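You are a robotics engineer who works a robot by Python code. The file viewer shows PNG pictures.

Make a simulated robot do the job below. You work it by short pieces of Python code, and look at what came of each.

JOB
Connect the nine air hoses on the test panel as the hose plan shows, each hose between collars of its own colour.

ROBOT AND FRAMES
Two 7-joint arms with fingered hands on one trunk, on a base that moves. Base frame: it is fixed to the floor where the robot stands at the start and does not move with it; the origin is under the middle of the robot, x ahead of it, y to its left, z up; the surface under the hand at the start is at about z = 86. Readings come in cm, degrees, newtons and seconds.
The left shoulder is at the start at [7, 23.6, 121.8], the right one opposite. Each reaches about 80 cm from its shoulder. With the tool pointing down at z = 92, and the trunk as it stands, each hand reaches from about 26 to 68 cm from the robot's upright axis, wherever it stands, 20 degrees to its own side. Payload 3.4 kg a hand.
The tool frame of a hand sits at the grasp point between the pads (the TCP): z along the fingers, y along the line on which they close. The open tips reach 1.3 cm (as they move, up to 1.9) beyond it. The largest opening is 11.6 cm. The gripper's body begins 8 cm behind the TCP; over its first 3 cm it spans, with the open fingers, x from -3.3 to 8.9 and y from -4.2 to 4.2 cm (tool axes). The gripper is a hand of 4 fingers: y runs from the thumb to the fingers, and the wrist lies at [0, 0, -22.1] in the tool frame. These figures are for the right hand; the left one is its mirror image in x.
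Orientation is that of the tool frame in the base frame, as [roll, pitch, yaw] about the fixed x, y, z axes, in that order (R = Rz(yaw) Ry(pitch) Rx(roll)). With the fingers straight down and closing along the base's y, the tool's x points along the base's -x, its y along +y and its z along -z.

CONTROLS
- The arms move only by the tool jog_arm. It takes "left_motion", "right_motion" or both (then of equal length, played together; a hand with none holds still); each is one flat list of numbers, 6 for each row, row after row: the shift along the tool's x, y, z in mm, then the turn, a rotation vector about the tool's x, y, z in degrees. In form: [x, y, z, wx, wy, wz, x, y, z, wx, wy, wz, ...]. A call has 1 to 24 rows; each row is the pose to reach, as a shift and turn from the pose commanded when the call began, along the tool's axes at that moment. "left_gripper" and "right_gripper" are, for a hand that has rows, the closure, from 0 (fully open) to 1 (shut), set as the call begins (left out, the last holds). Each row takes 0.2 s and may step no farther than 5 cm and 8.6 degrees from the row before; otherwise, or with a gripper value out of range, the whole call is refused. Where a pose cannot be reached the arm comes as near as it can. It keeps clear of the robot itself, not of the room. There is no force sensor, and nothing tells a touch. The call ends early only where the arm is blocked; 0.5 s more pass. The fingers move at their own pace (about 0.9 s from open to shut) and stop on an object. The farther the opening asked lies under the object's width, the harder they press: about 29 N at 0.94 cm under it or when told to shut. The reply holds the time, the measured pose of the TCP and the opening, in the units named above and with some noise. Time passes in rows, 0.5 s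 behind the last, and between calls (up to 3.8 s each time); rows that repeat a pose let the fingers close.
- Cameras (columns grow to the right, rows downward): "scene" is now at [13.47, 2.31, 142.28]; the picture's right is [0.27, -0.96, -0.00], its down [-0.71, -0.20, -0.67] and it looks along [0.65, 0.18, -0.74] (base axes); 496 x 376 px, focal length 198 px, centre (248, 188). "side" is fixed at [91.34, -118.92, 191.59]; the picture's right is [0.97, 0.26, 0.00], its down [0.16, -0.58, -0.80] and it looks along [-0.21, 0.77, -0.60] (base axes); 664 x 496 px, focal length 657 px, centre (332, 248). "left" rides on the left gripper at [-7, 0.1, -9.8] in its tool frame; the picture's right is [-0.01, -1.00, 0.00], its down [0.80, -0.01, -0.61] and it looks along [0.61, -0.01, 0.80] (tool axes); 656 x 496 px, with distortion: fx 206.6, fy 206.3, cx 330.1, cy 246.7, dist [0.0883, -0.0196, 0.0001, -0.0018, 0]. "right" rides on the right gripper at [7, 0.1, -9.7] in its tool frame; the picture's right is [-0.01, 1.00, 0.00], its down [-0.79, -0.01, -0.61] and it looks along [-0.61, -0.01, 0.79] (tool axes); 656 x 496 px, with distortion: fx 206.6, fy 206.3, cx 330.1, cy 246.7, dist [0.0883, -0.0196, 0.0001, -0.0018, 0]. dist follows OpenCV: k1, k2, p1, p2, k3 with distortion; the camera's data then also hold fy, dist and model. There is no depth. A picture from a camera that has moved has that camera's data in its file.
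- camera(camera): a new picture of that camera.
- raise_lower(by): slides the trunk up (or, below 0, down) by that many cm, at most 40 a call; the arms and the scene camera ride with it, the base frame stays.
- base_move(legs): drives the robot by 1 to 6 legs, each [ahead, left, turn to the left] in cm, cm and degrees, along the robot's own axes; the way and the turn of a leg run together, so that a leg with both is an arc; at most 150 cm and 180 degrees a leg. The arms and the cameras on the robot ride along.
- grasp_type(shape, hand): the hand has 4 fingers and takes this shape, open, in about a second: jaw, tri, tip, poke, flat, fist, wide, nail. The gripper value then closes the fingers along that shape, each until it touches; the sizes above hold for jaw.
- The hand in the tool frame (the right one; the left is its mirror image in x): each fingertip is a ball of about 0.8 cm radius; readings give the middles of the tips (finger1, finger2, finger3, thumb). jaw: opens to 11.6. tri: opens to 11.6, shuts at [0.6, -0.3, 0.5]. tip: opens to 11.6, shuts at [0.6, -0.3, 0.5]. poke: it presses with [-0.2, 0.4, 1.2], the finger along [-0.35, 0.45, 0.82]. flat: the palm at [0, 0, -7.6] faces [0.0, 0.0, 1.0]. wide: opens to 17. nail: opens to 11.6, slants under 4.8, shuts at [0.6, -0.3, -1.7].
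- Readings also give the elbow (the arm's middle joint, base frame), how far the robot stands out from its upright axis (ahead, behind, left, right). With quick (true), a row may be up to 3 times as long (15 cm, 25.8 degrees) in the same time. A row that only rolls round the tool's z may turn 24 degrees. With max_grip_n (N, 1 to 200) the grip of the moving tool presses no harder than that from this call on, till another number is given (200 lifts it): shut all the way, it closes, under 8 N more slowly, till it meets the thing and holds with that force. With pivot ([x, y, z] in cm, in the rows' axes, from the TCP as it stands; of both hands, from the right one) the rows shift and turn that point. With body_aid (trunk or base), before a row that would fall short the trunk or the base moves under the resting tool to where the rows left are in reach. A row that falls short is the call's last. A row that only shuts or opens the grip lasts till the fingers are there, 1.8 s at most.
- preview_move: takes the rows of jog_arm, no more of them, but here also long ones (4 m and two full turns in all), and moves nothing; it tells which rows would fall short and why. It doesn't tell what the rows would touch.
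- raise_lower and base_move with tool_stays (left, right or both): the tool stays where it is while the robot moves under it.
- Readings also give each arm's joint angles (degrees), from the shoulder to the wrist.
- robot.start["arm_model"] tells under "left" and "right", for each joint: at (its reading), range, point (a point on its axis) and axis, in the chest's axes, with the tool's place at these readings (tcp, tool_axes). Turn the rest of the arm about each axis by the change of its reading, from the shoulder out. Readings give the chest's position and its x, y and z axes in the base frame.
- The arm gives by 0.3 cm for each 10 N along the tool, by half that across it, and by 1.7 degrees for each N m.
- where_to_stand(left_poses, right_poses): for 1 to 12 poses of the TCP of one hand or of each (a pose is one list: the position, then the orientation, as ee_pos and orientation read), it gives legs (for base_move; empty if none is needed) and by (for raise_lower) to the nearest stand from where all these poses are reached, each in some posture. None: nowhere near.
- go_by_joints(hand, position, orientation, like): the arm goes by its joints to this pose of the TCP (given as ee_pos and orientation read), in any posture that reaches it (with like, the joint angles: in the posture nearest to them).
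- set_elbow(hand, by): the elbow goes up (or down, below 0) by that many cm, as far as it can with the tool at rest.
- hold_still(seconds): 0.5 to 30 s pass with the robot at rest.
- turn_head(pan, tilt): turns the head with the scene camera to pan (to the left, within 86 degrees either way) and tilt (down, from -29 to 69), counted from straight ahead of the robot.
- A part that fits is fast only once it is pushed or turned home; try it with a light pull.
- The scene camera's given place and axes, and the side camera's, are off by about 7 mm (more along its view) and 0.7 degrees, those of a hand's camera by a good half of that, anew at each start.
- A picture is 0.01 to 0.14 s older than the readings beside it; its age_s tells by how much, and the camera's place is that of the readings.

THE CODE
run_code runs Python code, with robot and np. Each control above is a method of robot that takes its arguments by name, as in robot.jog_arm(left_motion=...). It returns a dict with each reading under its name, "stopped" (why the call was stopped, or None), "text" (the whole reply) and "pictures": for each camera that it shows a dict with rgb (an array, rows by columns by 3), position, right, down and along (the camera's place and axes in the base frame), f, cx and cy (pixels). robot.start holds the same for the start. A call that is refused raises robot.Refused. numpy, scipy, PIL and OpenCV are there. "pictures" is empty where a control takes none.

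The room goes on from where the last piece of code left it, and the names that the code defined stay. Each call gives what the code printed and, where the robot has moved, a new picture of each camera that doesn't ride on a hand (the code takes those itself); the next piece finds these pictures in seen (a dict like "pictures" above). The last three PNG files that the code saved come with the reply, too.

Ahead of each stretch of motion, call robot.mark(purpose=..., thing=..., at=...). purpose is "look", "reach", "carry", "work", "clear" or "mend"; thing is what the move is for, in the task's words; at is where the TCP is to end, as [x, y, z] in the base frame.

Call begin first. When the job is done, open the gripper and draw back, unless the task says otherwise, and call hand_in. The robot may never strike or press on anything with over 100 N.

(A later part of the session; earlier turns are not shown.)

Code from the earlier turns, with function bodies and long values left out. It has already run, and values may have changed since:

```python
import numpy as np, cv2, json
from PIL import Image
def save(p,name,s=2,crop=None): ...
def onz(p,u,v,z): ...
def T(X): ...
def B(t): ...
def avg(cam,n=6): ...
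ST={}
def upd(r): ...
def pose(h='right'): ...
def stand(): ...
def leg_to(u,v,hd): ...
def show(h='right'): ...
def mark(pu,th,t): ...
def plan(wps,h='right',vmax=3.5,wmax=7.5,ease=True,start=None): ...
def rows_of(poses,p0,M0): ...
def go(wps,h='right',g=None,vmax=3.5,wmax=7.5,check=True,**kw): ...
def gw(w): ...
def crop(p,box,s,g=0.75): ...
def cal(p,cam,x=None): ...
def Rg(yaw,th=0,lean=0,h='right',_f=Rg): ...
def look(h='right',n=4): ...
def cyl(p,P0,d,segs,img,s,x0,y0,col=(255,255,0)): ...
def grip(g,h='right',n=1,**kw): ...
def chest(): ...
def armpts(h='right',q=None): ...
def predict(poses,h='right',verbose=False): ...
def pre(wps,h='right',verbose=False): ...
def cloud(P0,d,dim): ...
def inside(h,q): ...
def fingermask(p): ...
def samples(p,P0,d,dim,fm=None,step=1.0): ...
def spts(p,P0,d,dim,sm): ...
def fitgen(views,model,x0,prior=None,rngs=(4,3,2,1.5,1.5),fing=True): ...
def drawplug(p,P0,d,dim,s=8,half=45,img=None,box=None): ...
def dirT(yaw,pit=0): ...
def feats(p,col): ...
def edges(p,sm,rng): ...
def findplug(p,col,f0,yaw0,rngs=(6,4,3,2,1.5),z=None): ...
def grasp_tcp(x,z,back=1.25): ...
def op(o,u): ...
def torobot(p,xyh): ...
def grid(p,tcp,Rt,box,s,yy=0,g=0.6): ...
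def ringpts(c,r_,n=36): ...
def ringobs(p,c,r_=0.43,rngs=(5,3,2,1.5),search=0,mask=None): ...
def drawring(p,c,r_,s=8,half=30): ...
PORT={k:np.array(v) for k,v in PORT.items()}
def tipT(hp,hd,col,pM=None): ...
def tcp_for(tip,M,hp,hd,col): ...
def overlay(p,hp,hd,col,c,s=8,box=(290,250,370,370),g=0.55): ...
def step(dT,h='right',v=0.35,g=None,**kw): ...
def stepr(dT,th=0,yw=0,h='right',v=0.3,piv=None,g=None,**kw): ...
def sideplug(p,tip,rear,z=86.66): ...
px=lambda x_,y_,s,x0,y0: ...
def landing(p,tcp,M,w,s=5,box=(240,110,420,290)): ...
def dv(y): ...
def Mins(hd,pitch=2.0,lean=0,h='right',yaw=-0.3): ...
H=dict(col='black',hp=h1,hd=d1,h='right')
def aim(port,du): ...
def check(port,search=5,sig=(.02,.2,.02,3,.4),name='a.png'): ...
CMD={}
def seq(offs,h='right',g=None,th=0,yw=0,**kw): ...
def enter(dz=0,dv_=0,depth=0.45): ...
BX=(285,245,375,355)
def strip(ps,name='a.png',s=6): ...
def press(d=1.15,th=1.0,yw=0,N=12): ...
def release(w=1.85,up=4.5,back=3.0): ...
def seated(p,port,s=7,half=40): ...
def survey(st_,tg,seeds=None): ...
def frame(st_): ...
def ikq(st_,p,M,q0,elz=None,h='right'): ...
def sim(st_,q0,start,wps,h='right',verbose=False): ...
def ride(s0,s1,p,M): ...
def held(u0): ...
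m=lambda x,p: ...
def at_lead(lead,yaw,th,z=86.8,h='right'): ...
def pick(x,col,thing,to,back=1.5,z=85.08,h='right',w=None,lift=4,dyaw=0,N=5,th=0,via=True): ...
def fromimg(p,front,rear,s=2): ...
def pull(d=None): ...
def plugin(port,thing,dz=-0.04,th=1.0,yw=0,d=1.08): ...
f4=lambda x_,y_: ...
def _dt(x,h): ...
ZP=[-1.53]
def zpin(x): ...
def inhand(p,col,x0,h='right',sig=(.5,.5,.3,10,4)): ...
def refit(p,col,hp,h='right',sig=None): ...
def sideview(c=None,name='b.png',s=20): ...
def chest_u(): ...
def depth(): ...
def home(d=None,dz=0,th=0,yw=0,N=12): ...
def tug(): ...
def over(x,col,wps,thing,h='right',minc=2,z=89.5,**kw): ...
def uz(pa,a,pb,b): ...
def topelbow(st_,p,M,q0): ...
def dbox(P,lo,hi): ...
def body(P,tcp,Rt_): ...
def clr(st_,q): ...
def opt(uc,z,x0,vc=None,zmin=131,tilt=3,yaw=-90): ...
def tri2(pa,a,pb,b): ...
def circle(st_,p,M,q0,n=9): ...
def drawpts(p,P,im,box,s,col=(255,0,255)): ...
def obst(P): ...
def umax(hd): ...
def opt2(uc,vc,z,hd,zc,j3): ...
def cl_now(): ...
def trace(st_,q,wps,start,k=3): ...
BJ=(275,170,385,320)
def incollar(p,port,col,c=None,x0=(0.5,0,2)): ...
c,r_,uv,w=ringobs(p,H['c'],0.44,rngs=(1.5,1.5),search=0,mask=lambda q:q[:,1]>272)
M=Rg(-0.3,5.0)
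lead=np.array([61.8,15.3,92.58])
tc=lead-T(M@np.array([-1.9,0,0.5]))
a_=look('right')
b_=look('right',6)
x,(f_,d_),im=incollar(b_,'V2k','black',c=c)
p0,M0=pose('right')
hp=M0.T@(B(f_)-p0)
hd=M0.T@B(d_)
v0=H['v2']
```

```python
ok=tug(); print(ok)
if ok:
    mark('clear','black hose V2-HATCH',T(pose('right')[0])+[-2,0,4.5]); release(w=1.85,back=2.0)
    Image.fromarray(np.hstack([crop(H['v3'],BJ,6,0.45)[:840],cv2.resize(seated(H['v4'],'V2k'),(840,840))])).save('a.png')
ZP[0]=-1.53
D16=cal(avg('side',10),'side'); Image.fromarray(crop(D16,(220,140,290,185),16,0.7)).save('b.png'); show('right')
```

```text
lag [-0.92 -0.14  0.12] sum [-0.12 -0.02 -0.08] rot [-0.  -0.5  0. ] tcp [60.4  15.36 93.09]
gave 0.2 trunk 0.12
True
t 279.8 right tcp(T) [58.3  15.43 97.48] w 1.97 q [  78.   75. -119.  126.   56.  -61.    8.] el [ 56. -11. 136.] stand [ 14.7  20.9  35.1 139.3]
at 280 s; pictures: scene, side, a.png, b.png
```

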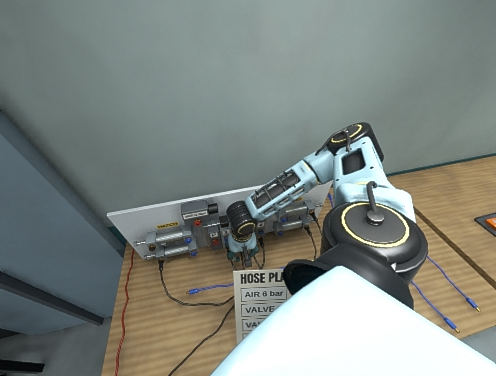

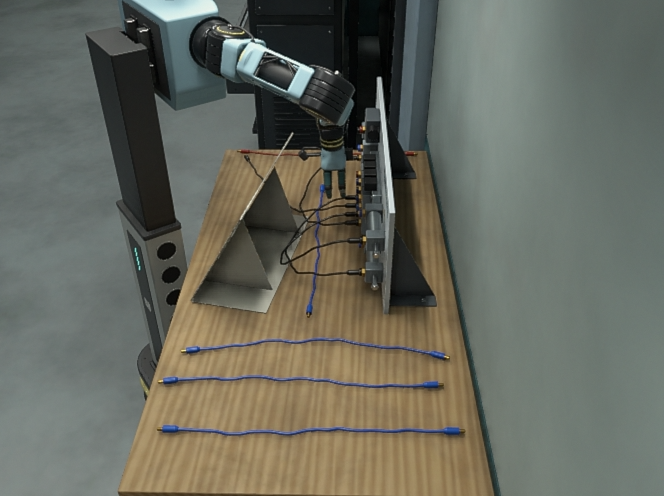

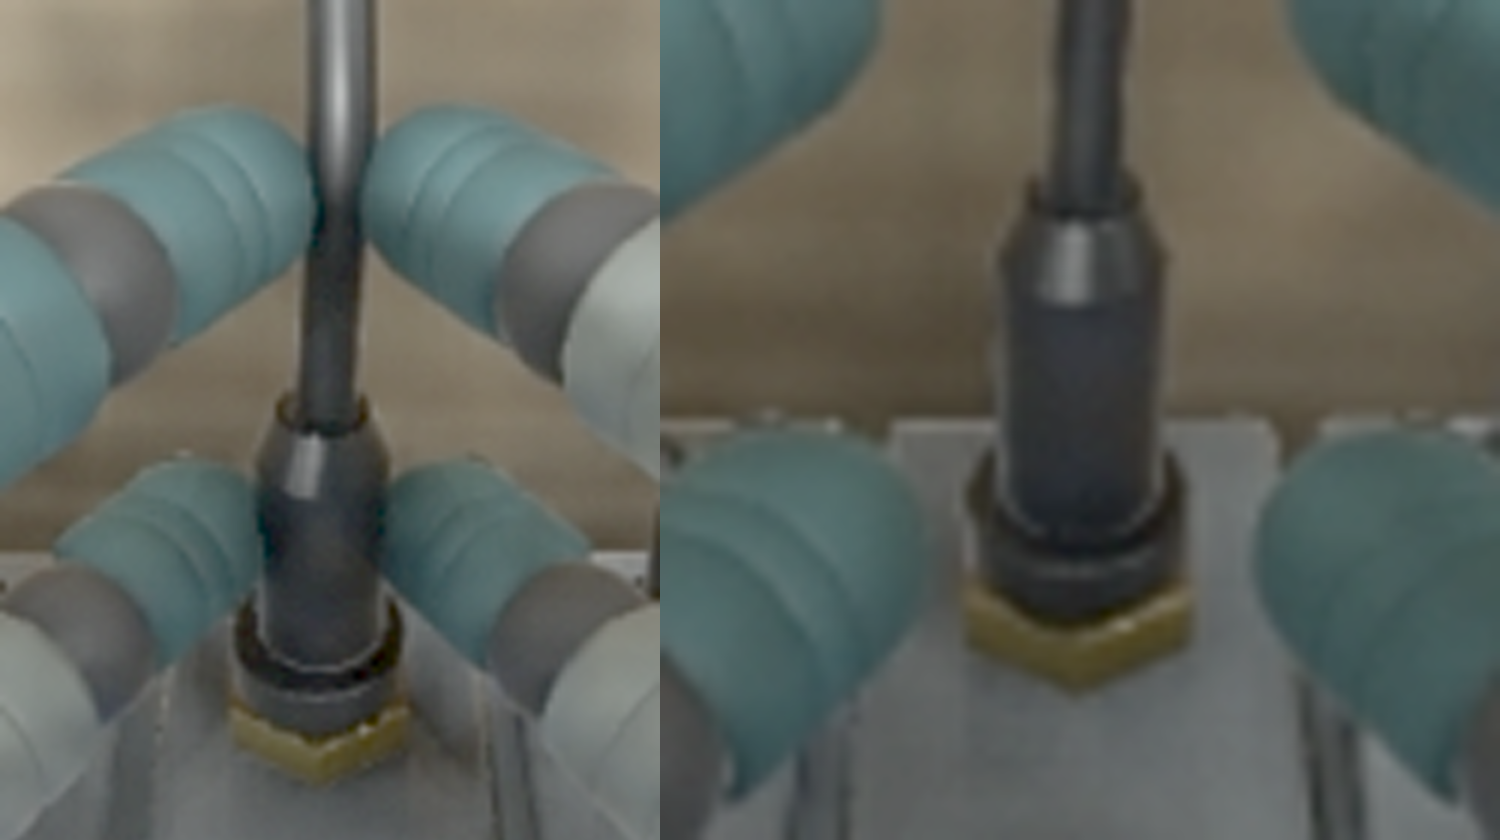

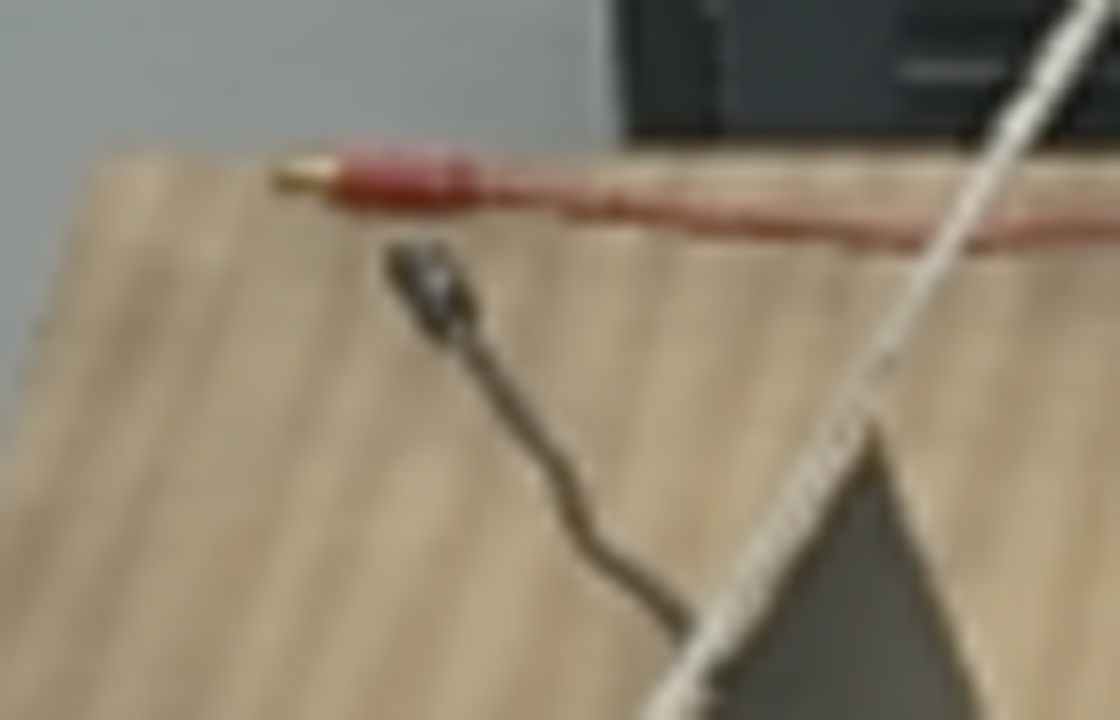

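```python
a,b=[T(onz(D16,*px(*xy,16,220,140),86.66))[:2] for xy in((408,258),(452,330))]; x=np.r_[a,np.degrees(np.arctan2(*(a-b)[::-1]))]; print(x)
mark('reach','black hose V2-HATCH: free plug',grasp_tcp(x,85.1,1.5))
wps=[([58,27,99],Rg(5,2)),([49,41,99],Rg(50)),([37,47.5,96.5],Rg(100)),(grasp_tcp(x,93,1.5),Rg(x[2]))]
q=trace(stand(),np.array(ST['right_joint angles']),wps+[(grasp_tcp(x,85,1.5),Rg(x[2]))],pose('right'),3)
```

```text
[ 28.01  54.   112.69]
[58. 17. 98.] [  78.   70. -118.  124.   58.  -62.    8.] 0.0 [ 57.  -9. 136.] {'panel': 2.9, 'gus': 24.9, 'wall': 24.9, 'sign': 4.3}
[58. 27. 99.] [  79.   52. -112.  113.   68.  -65.    8.] 0.0 [ 60.  -0. 135.] {'panel': 2.7, 'gus': 18.3, 'wall': 21.7, 'sign': 5.7}
[55. 35. 99.] [  79.   35. -111.  104.   73.  -67.   -7.] 0.0 [ 61.   8. 134.] {'panel': 5.1, 'gus': 16.3, 'wall': 21.4, 'sign': 9.3}
[49. 41. 99.] [  78.   21. -110.   97.   75.  -68.  -22.] 0.0 [ 59.  14. 133.] {'panel': 10.0, 'gus': 18.0, 'wall': 23.0, 'sign': 12.5}
[45. 44. 99.] [  78.   11. -111.   93.   76.  -68.  -38.] 0.0 [ 57.  19. 133.] {'panel': 14.3, 'gus': 22.0, 'wall': 25.1, 'sign': 14.1}
[39. 46. 97.] [  76.    1. -112.   87.   76.  -68.  -55.] 0.0 [ 54.  23. 132.] {'panel': 14.6, 'gus': 27.6, 'wall': 28.1, 'sign': 13.4}
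[31. 50. 94.] [  69.  -17. -115.   71.   75.  -67.  -68.] 0.0 [ 47.  28. 129.] {'panel': 17.1, 'gus': 30.3, 'wall': 35.4, 'sign': 11.5}
[29. 51. 87.] [  50.  -23. -112.   49.   63.  -65.  -82.] 0.0 [ 41.  26. 123.] {'panel': 18.7, 'gus': 32.2, 'wall': 41.2, 'sign': 7.1}
[29. 51. 85.] [ 39. -23. -97.  43.  46. -68. -89.] 0.0 [ 38.  25. 120.] {'panel': 20.3, 'gus': 34.1, 'wall': 43.7, 'sign': 6.0}
at 280 s; pictures: none, as the robot has not moved
```

```python
ps=plan([(B(p),M) for p,M in wps+[(grasp_tcp(x,84.9,1.5),Rg(x[2]))]],'right'); k=int(np.ceil(len(ps)/24))
print(robot.preview_move(right_motion=rows_of(ps[::-1][::k][::-1],*pose('right')))['text'])
for st_ in [(13.7,25,48,139.3),(13,27,40,139.3)]:
    q,e,P=ikq(st_,B(wps[1][0]),wps[1][1],np.array([78,35,-110,104,73,-67,-20.])); trace(st_,q,wps[2:]+[(grasp_tcp(x,85,1.5),Rg(x[2]))],(B(wps[1][0]),wps[1][1]),5)
```

```text
right hand would fall short: row 21, 22, 23 (row 21: the arm would meet the robot's body; short by 2.4 cm and 0.0 degrees; the last pose is in reach with the trunk moved by -10.0 cm; with body_aid the robot looks for a place from which the rows are in reach)
right fingertips at the last pose, as now bent (base frame): [[15.6, 53.8, 84.5], [13.4, 56.9, 84.6], [16.1, 58.9, 84.5], [18.4, 56.0, 84.5]]
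[48. 41. 99.] [  79.   45. -113.  117.   67.  -67.  -18.] 0.0 [ 63.  18. 134.] {'panel': 10.9, 'gus': 18.6, 'wall': 19.4, 'sign': 12.8}
[41. 46. 98.] [  77.   27. -115.  111.   67.  -67.  -38.] 0.0 [ 60.  26. 133.] {'panel': 13.6, 'gus': 25.1, 'wall': 22.2, 'sign': 15.6}
[29. 51. 92.] [  69.    1. -117.   90.   67.  -65.  -55.] 0.0 [ 51.  34. 128.] {'panel': 13.7, 'gus': 24.1, 'wall': 31.1, 'sign': 14.8}
[29. 51. 85.] [  60.   -4. -121.   75.   64.  -58.  -59.] 0.0 [ 48.  34. 124.] {'panel': 13.3, 'gus': 24.2, 'wall': 34.2, 'sign': 11.5}
[48. 41. 99.] [  79.   38. -113.  113.   69.  -67.  -23.] 0.0 [ 60.  16. 134.] {'panel': 10.9, 'gus': 18.6, 'wall': 21.9, 'sign': 12.8}
[41. 46. 98.] [  78.   21. -115.  108.   69.  -67.  -44.] 0.0 [ 58.  24. 133.] {'panel': 14.0, 'gus': 26.0, 'wall': 24.2, 'sign': 15.4}
[29. 51. 92.] [  69.   -4. -118.   89.   67.  -65.  -59.] 0.0 [ 49.  33. 128.] {'panel': 14.5, 'gus': 25.6, 'wall': 32.5, 'sign': 13.5}
[29. 51. 85.] [  59.   -8. -123.   74.   64.  -58.  -64.] 0.0 [ 46.  32. 124.] {'panel': 14.5, 'gus': 25.9, 'wall': 35.7, 'sign': 10.2}
at 280 s; pictures: scene, side
```

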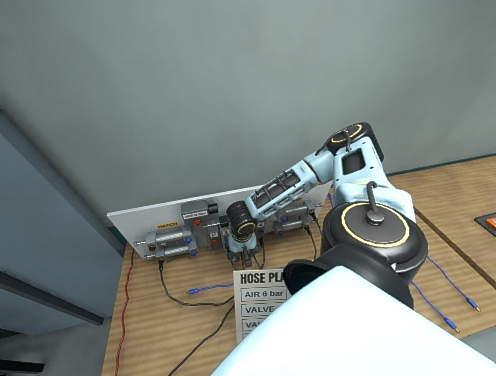

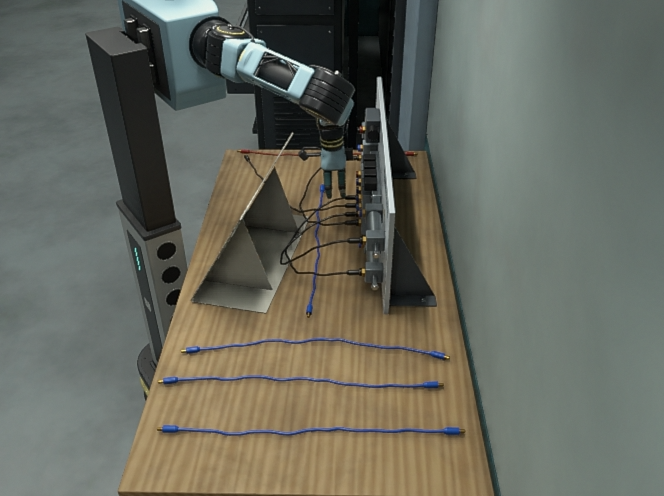

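```python
r=go([([58,22,98.5],Rg(2,3)),([57,29,100],Rg(12,0))]); 
r=upd(robot.base_move(legs=[leg_to(13.5,26,48)])); show('right'); print(r['stopped'])
r=go([([41,47.5,98],Rg(80)),(grasp_tcp(x,93,1.5),Rg(x[2]))]); show('right')
if r is not None:
    upd(robot.grasp_type(shape='nail',hand='right'))
    x=over(x,'black',[],'black hose V2-HATCH: free plug',g=gw(1.9),vmax=1.0,max_grip_n=200); print(ST['right_fingertips'])
```

```text
t 284.6 right tcp(T) [ 52.85  42.91 100.07] w 1.97 q [  83.   48. -114.  113.   72.  -65.    3.] el [ 63.  17. 135.] stand [ 13.6  25.4  48.  139.4]
None
t 288.4 right tcp(T) [29.14 50.95 92.62] w 1.97 q [  72.   -0. -120.   93.   68.  -63.  -51.] el [ 51.  36. 130.] stand [ 13.6  25.4  48.  139.4]
(array([12.25, 15.13]), array([  62.,   -4., -125.,   78.,   65.,  -56.,  -56.]), np.float64(0.0))
t 291.0 right tcp(T) [29.48 50.86 89.74] w 2.23 q [  68.   -1. -122.   89.   66.  -60.  -53.] el [ 50.  36. 128.] stand [ 13.6  25.4  48.  139.4]
plug [ 28.16  54.24 114.14] rms 0.25
[[1.9, 1.88, -1.67], [-1.83, 2.01, -1.69], [-1.85, -1.86, -1.7], [1.89, -2.02, -1.68]]
at 291 s; pictures: scene, side, a.png
```

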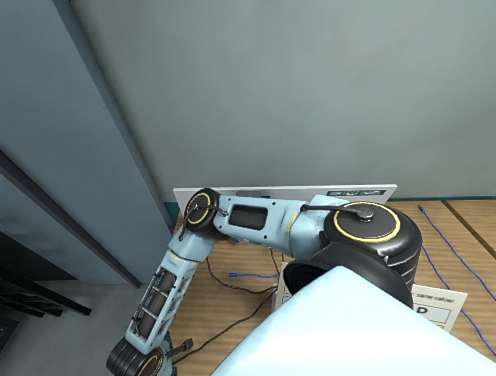

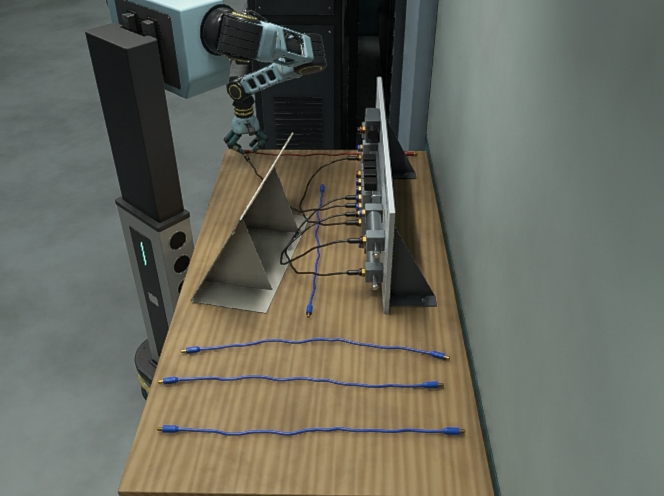

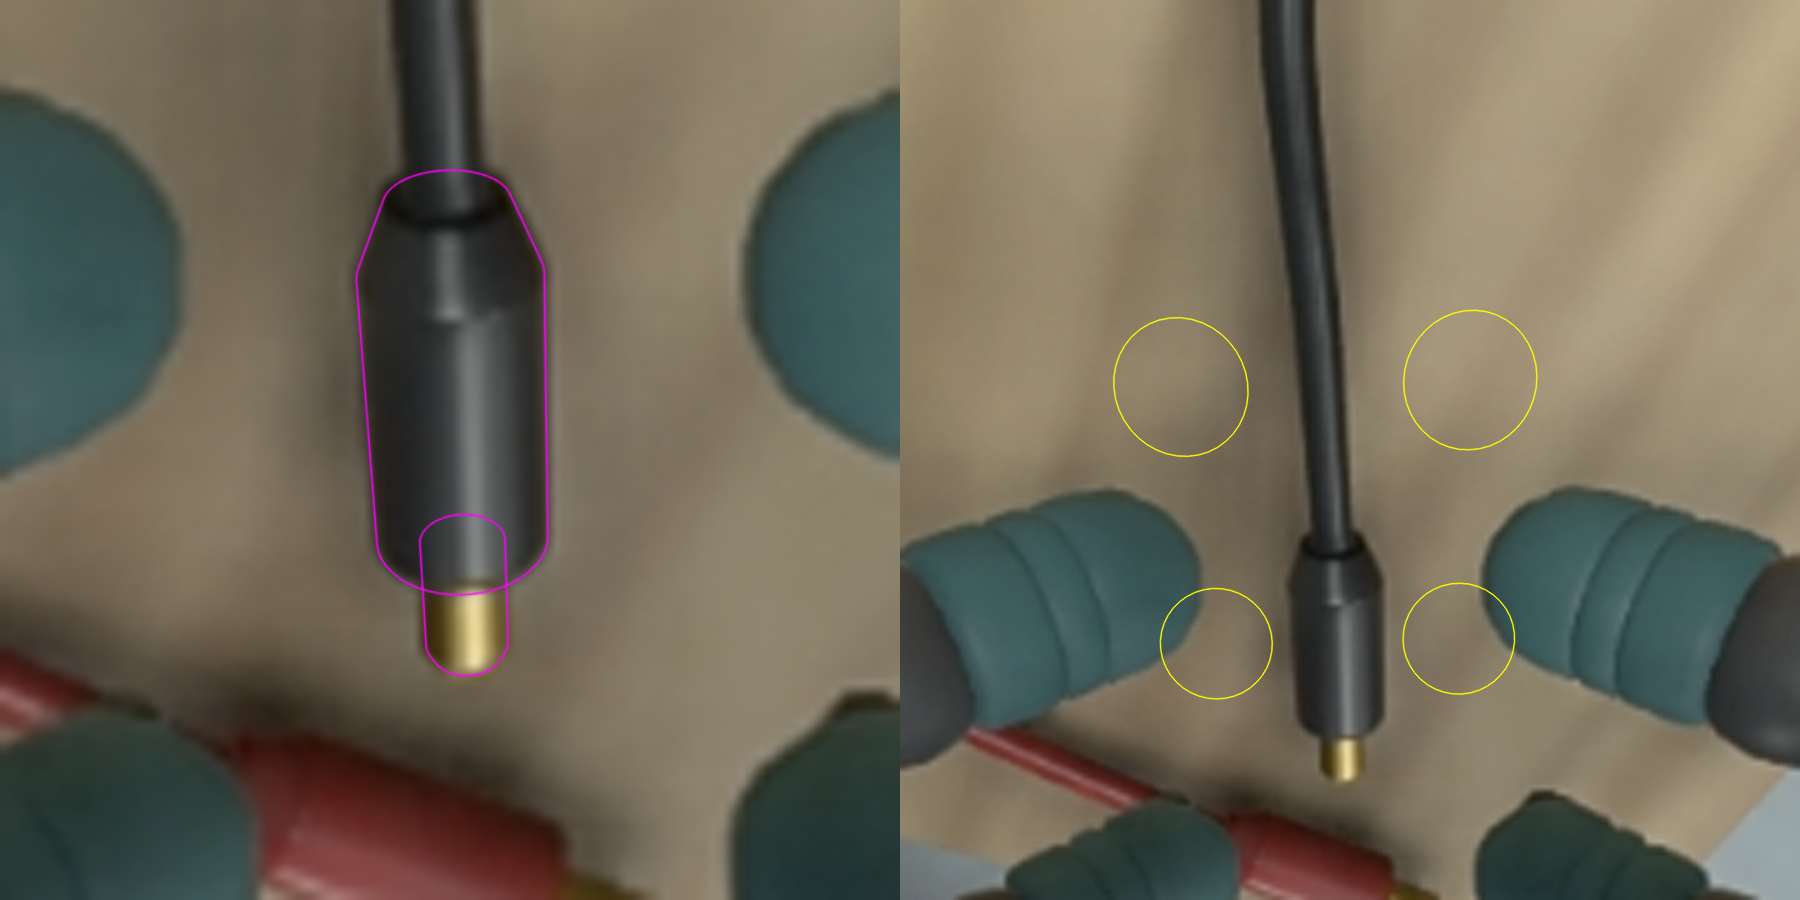

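```python
pick(x,'black','black hose V2-HATCH: to the HATCH black collar',PORT['HATCHk']+[-5,0,-1.7],back=1.5,z=85.0)
```

```text
down err [-0.03 -0.03  0.2 ]
[[1.83, 0.84, -1.71], [-1.96, 1.22, -1.82], [-1.95, -1.16, -1.79], [1.88, -0.76, -1.75]]
[[1.83, 0.84, -1.71], [-1.96, 1.22, -1.82], [-1.95, -1.16, -1.79], [1.88, -0.76, -1.75]]
inhand [-3.41  0.03 -1.5  -0.66 -1.29] rms 0.2
at 298 s; pictures: scene, side, a.png
```

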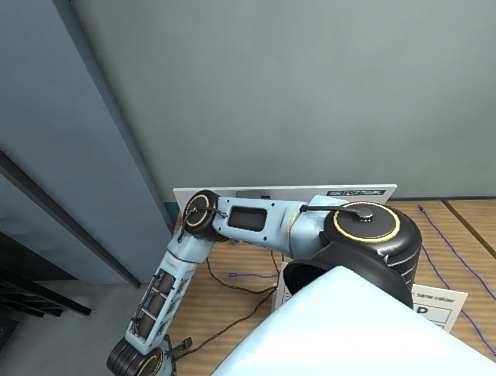

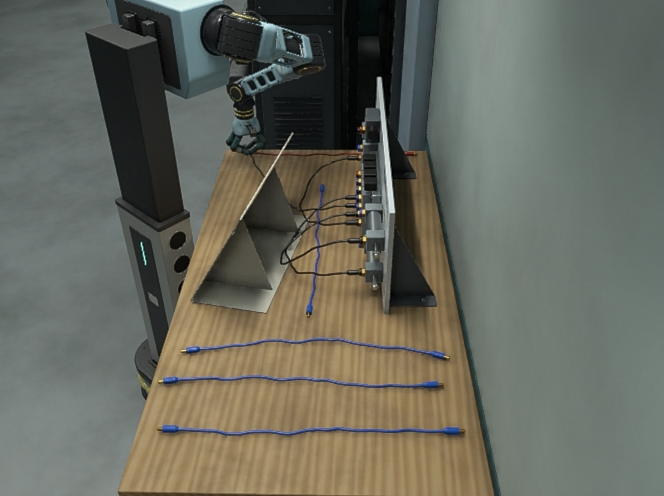

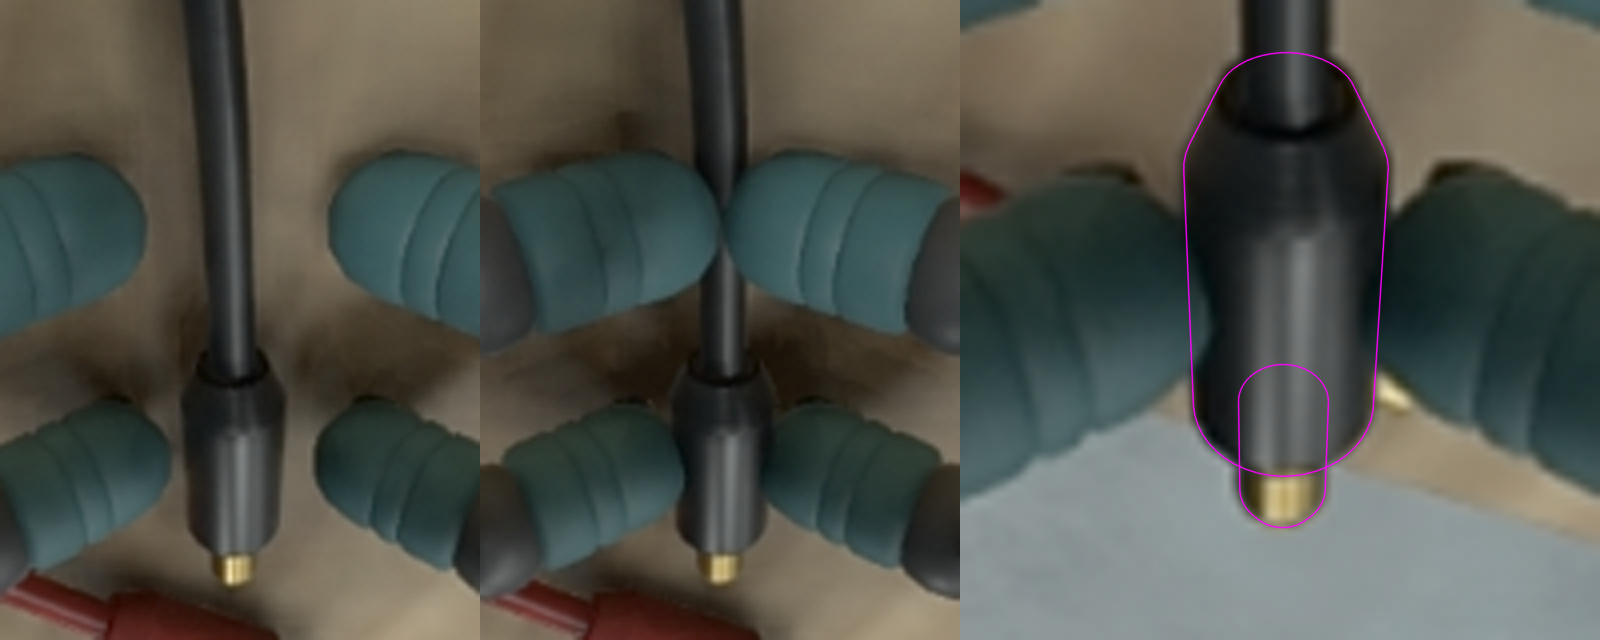

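```python
def check2(port,su=0.25,sz=0.08,**kw):
    check(port,**kw); p=H['view']; o=T(p['position']); d=H['c']-o; P_=PORT[port]
    a=np.array([d[0]/su,d[2]/sz]); b=np.array([(P_[0]-o[0])/su,(P_[2]-o[2])/sz]); s=a@b/(a@a); H['c']=o+s*d
    print('ring with priors',H['c'],'tip-ring',tipT(H['hp'],H['hd'],H['col'],pose(H['h']))-H['c'])
PORT['HATCHk']=np.array([64.6,43.7,101.73]); PORT['HEADk']=np.array([64.0,-13.3,101.66])
H['M']=Mins(H['hd'],1.5)
wps=[([35,50,95],Rg(88)),([45,49,101],Rg(42)),(aim('HATCHk',-5)+[0,1.0,1.0],Rg(8,2)),(aim('HATCHk',-2.6),H['M']),(aim('HATCHk',-1.4),H['M'])]
w=pre(wps); print(w)
if w[2]<0.3:
    r=go(wps,vmax=3.0); show('right'); print(cl_now()); check2('HATCHk')
```

```text
hand yaw,tilt [0.36 2.79]
(array([14.43,  9.85]), array([  80.,   50., -110.,  105.,   73.,  -67.,   17.]), np.float64(0.0))
t 302.0 right tcp(T) [58.82 43.6  99.94] w 0.26 q [  80.   50. -109.  105.   72.  -67.   18.] el [ 63.  16. 135.] stand [ 13.6  25.4  48.  139.6]
{'panel': 2.6, 'gus': 10.0, 'wall': 19.2, 'sign': 18.8}
inhand [-3.36  0.26 -1.51 -0.74 -1.16] rms 0.32
ring [ 64.6   43.84 101.63] r 0.442 w 0.98 tip [ 63.3   43.89 101.66] tip-ring [-1.3   0.06  0.03] dir [ 1.   -0.    0.03]
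ring with priors [ 64.47  43.84 101.71] tip-ring [-1.17  0.06 -0.04]
at 302 s; pictures: scene, side, a.png
```

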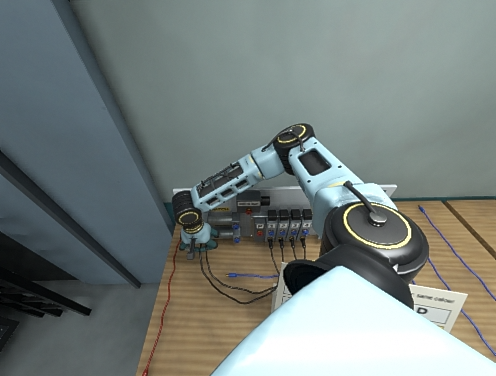

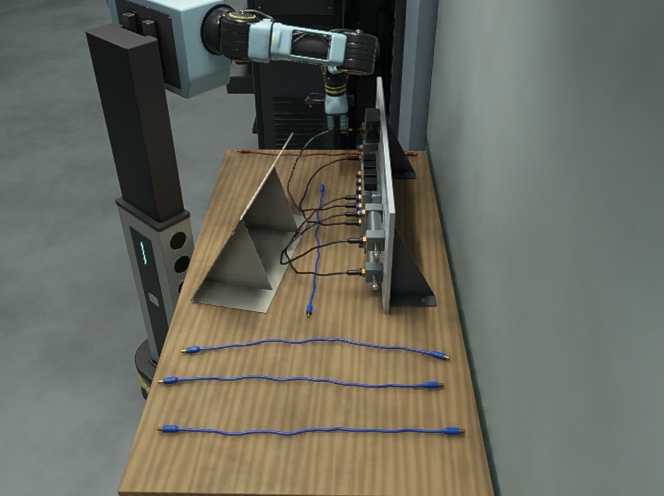

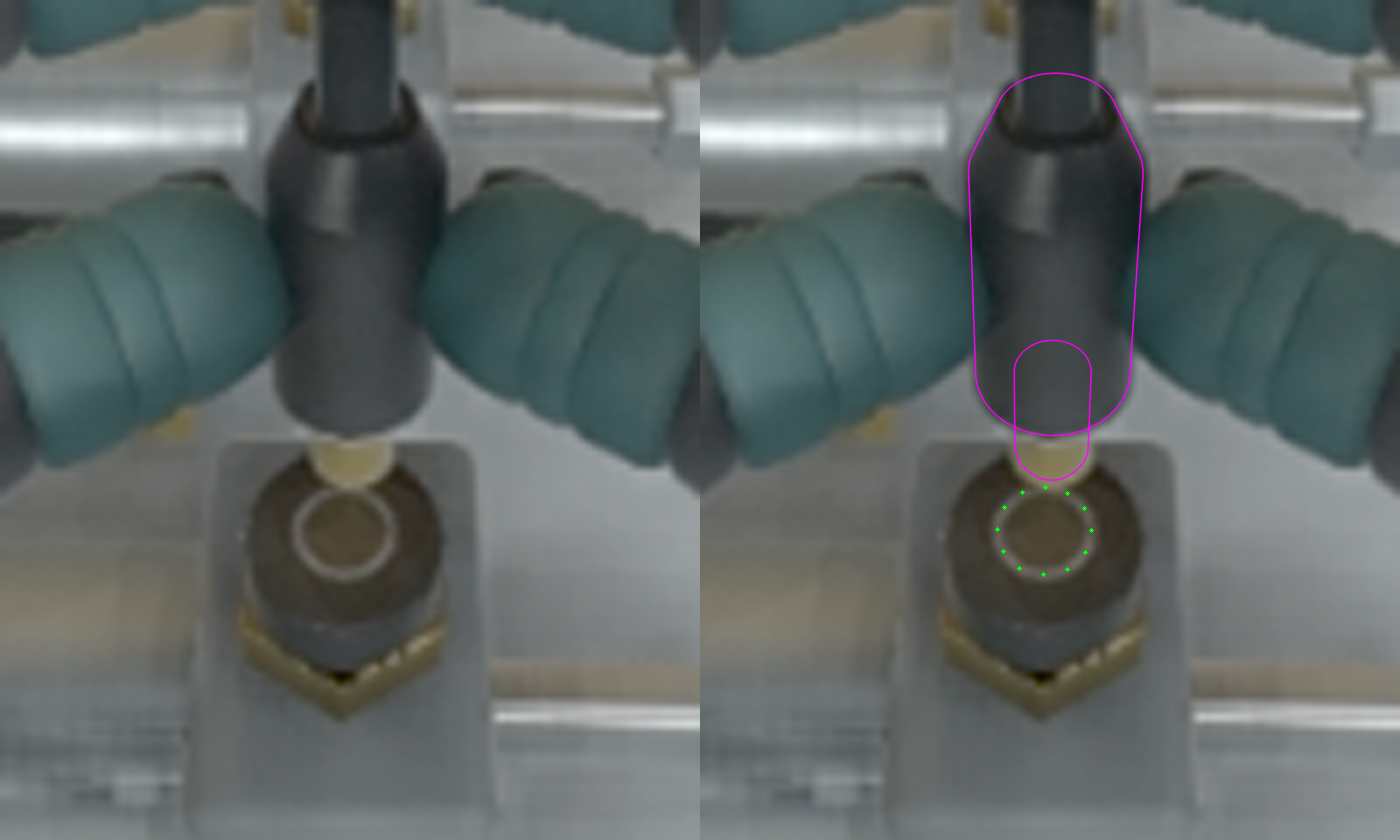

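```python
H['cu']=chest_u()
mark('work','black hose V2-HATCH: plug into HATCH black collar',aim('HATCHk',1.2))
enter(dz=0.0,depth=0.55); print(depth(),chest_u()-H['cu'])
strip([H['view'],H['v1']])
```

```text
lag [ 0.13 -0.09 -0.07] sum [ 0.13 -0.09 -0.07] rot [0. 0. 0.] tcp [ 60.41  43.63 100.05]
0.41604562882106677 -0.014621281338255798
at 304 s; pictures: scene, side, a.png
```

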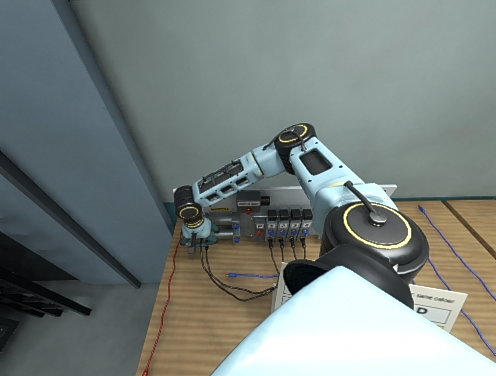

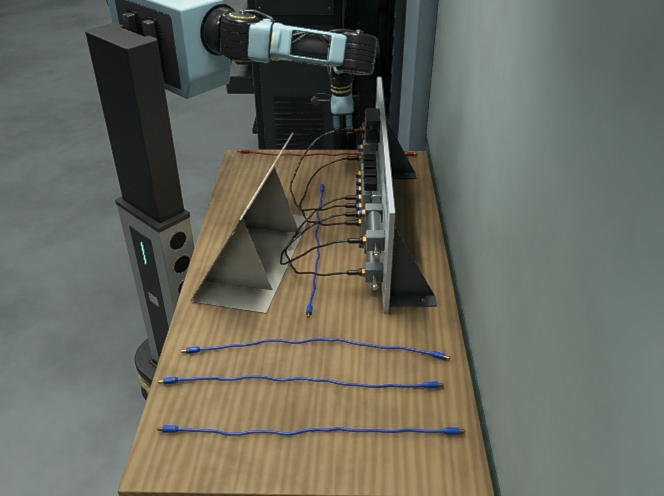

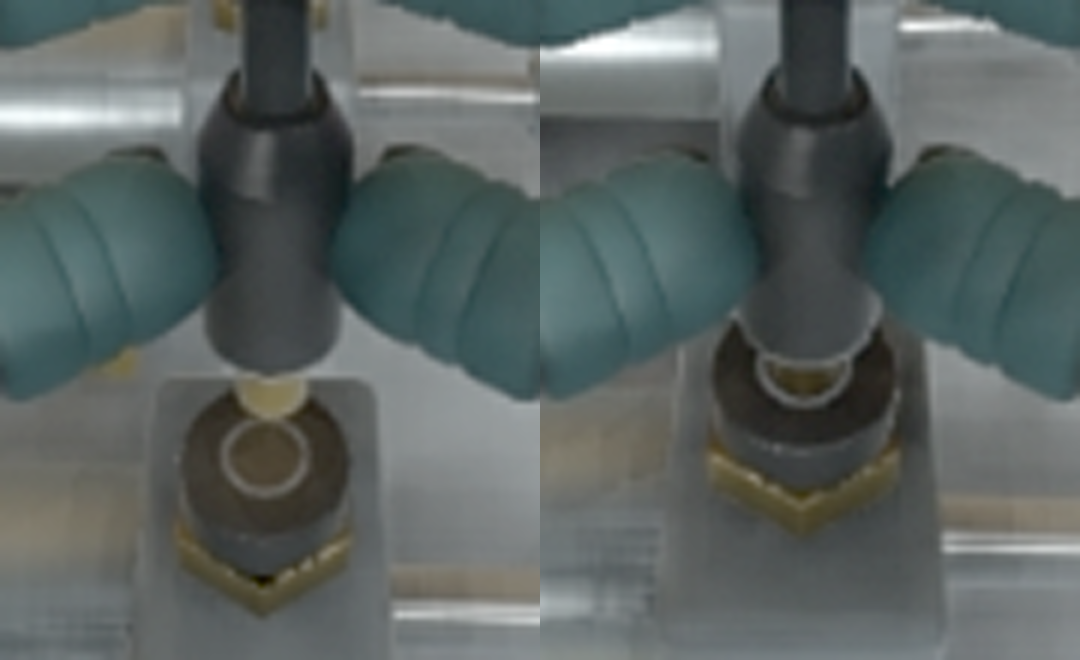

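```python
H['c']=H['c']+[0.15,0,-0.1]
home(dz=-0.13,th=1.0)
strip([H['v1'],H['v2']])
```

```text
lag [ 0.68 -0.02 -0.15] sum [ 0.81 -0.11 -0.21] rot [ 0.08  0.4  -0.1 ] tcp [ 61.14  43.65 100.01]
depth 0.98 trunk -0.35
at 305 s; pictures: scene, side, a.png
```

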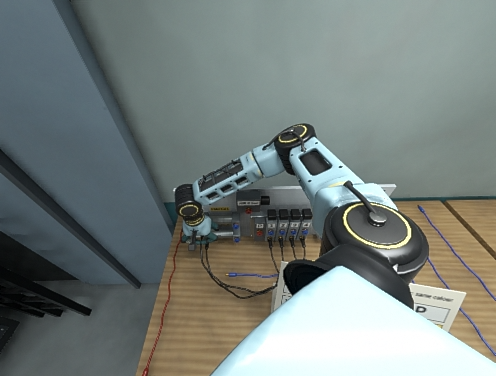

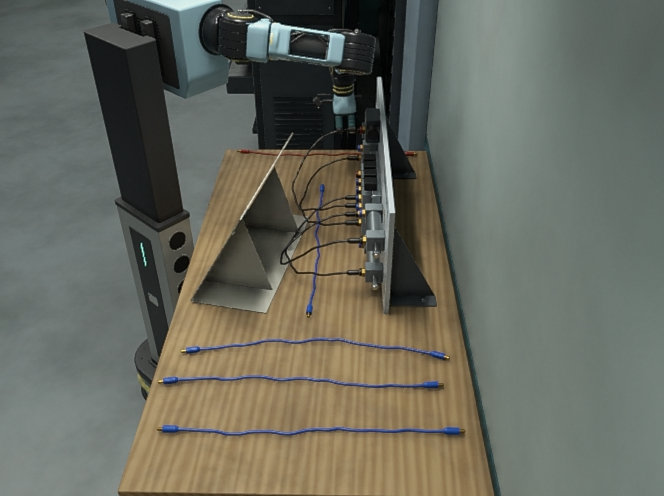

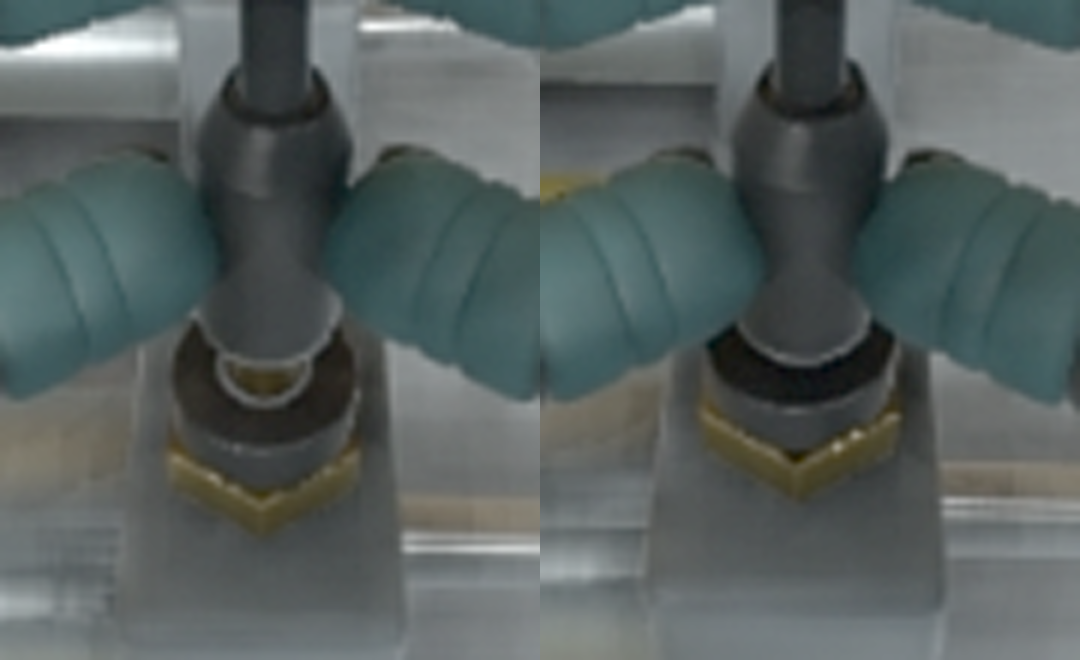

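```python
def more(d=0.45,dz=0,dv_=0):
    v0=H['v2']; seq([[d*f,dv_*f,dz*f] for f in(0.33,0.67,1.0)],H['h']); print('depth',round(depth(),2),'trunk',round(chest_u()-H['cu'],2)); H['v2']=look(H['h']); strip([v0,H['v2']])
more(0.45)
```

```text
lag [-0.    0.    0.02] sum [ 0.81 -0.1  -0.19] rot [ 0.1 -0.3  0. ] tcp [61.6  43.64 99.99]
depth 1.43 trunk -0.39
at 306 s; pictures: scene, side, a.png
```

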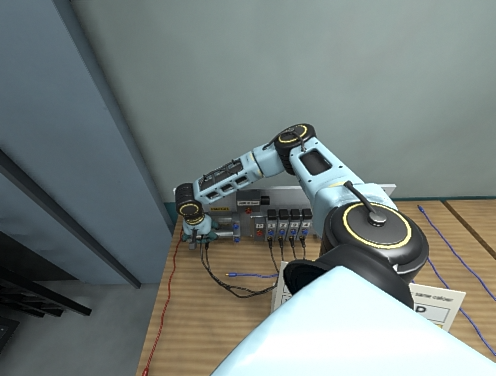

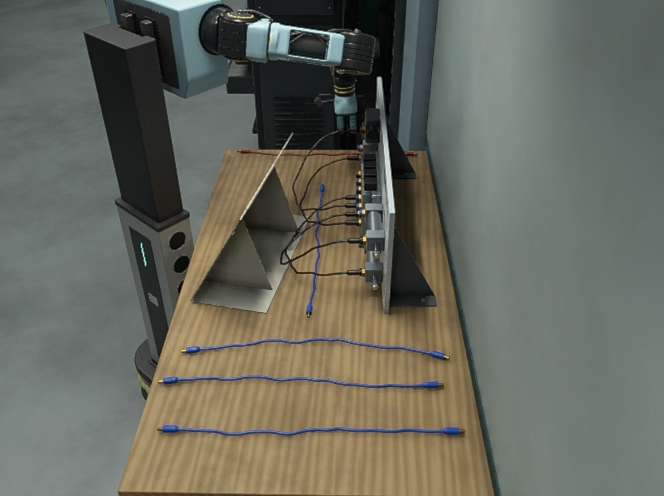

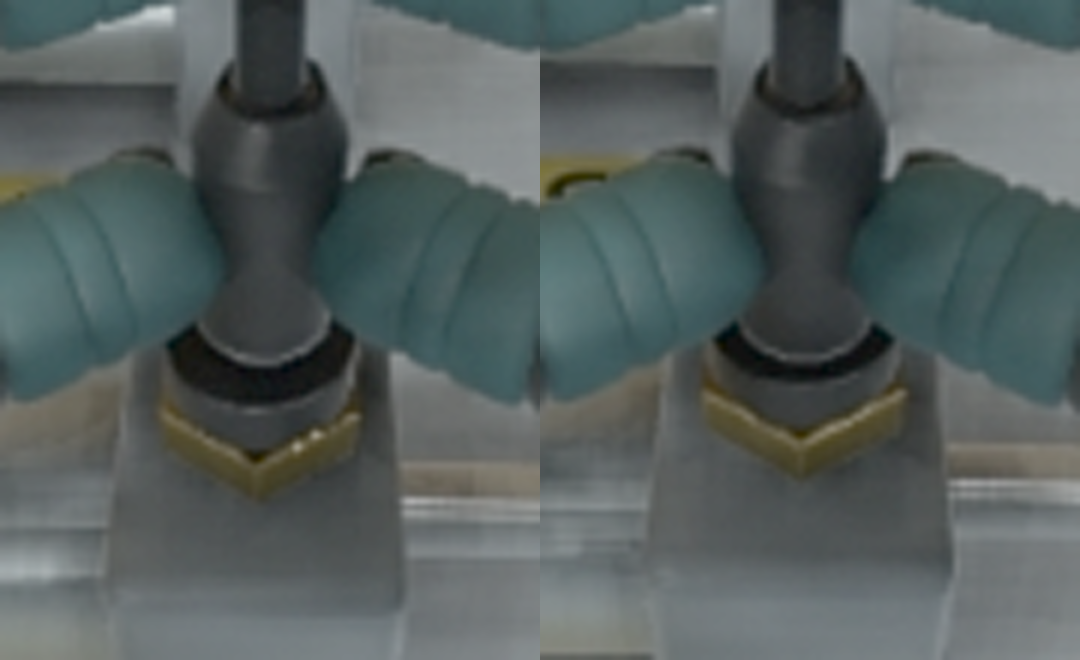

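```python
def finish(port,thing,w=1.85,back=3.0,up=4.5):
    ok=tug(); print(ok)
    if ok:
        mark('clear',thing,T(pose('right')[0])+[-back,0,up]); release(w=w,back=back,up=up)
        Image.fromarray(np.hstack([crop(H['v3'],BX,6,0.55)[:640],cv2.resize(seated(H['v4'],port),(640,640))])).save('a.png'); save(H['v4'],'b.png'); show('right')
    return ok
PORT['HATCHk']=np.array([64.75,43.8,101.6])
finish('HATCHk','black hose V2-HATCH')
D16=cal(avg('side',10),'side'); Image.fromarray(crop(D16,(270,120,400,330),5,0.7)).save('c.png')
```

```text
lag [-1.04  0.08 -0.01] sum [-0.24 -0.02 -0.2 ] rot [-0.19  0.1   0.2 ] tcp [ 61.42  43.56 100.  ]
gave 0.17 trunk 0.21
True
t 310.0 right tcp(T) [ 57.97  43.76 104.37] w 1.9 q [  84.   52. -107.  111.   75.  -73.   20.] el [ 63.  16. 137.] stand [ 13.6  25.4  48.  139.5]
at 310 s; pictures: scene, side, a.png, b.png, c.png
```

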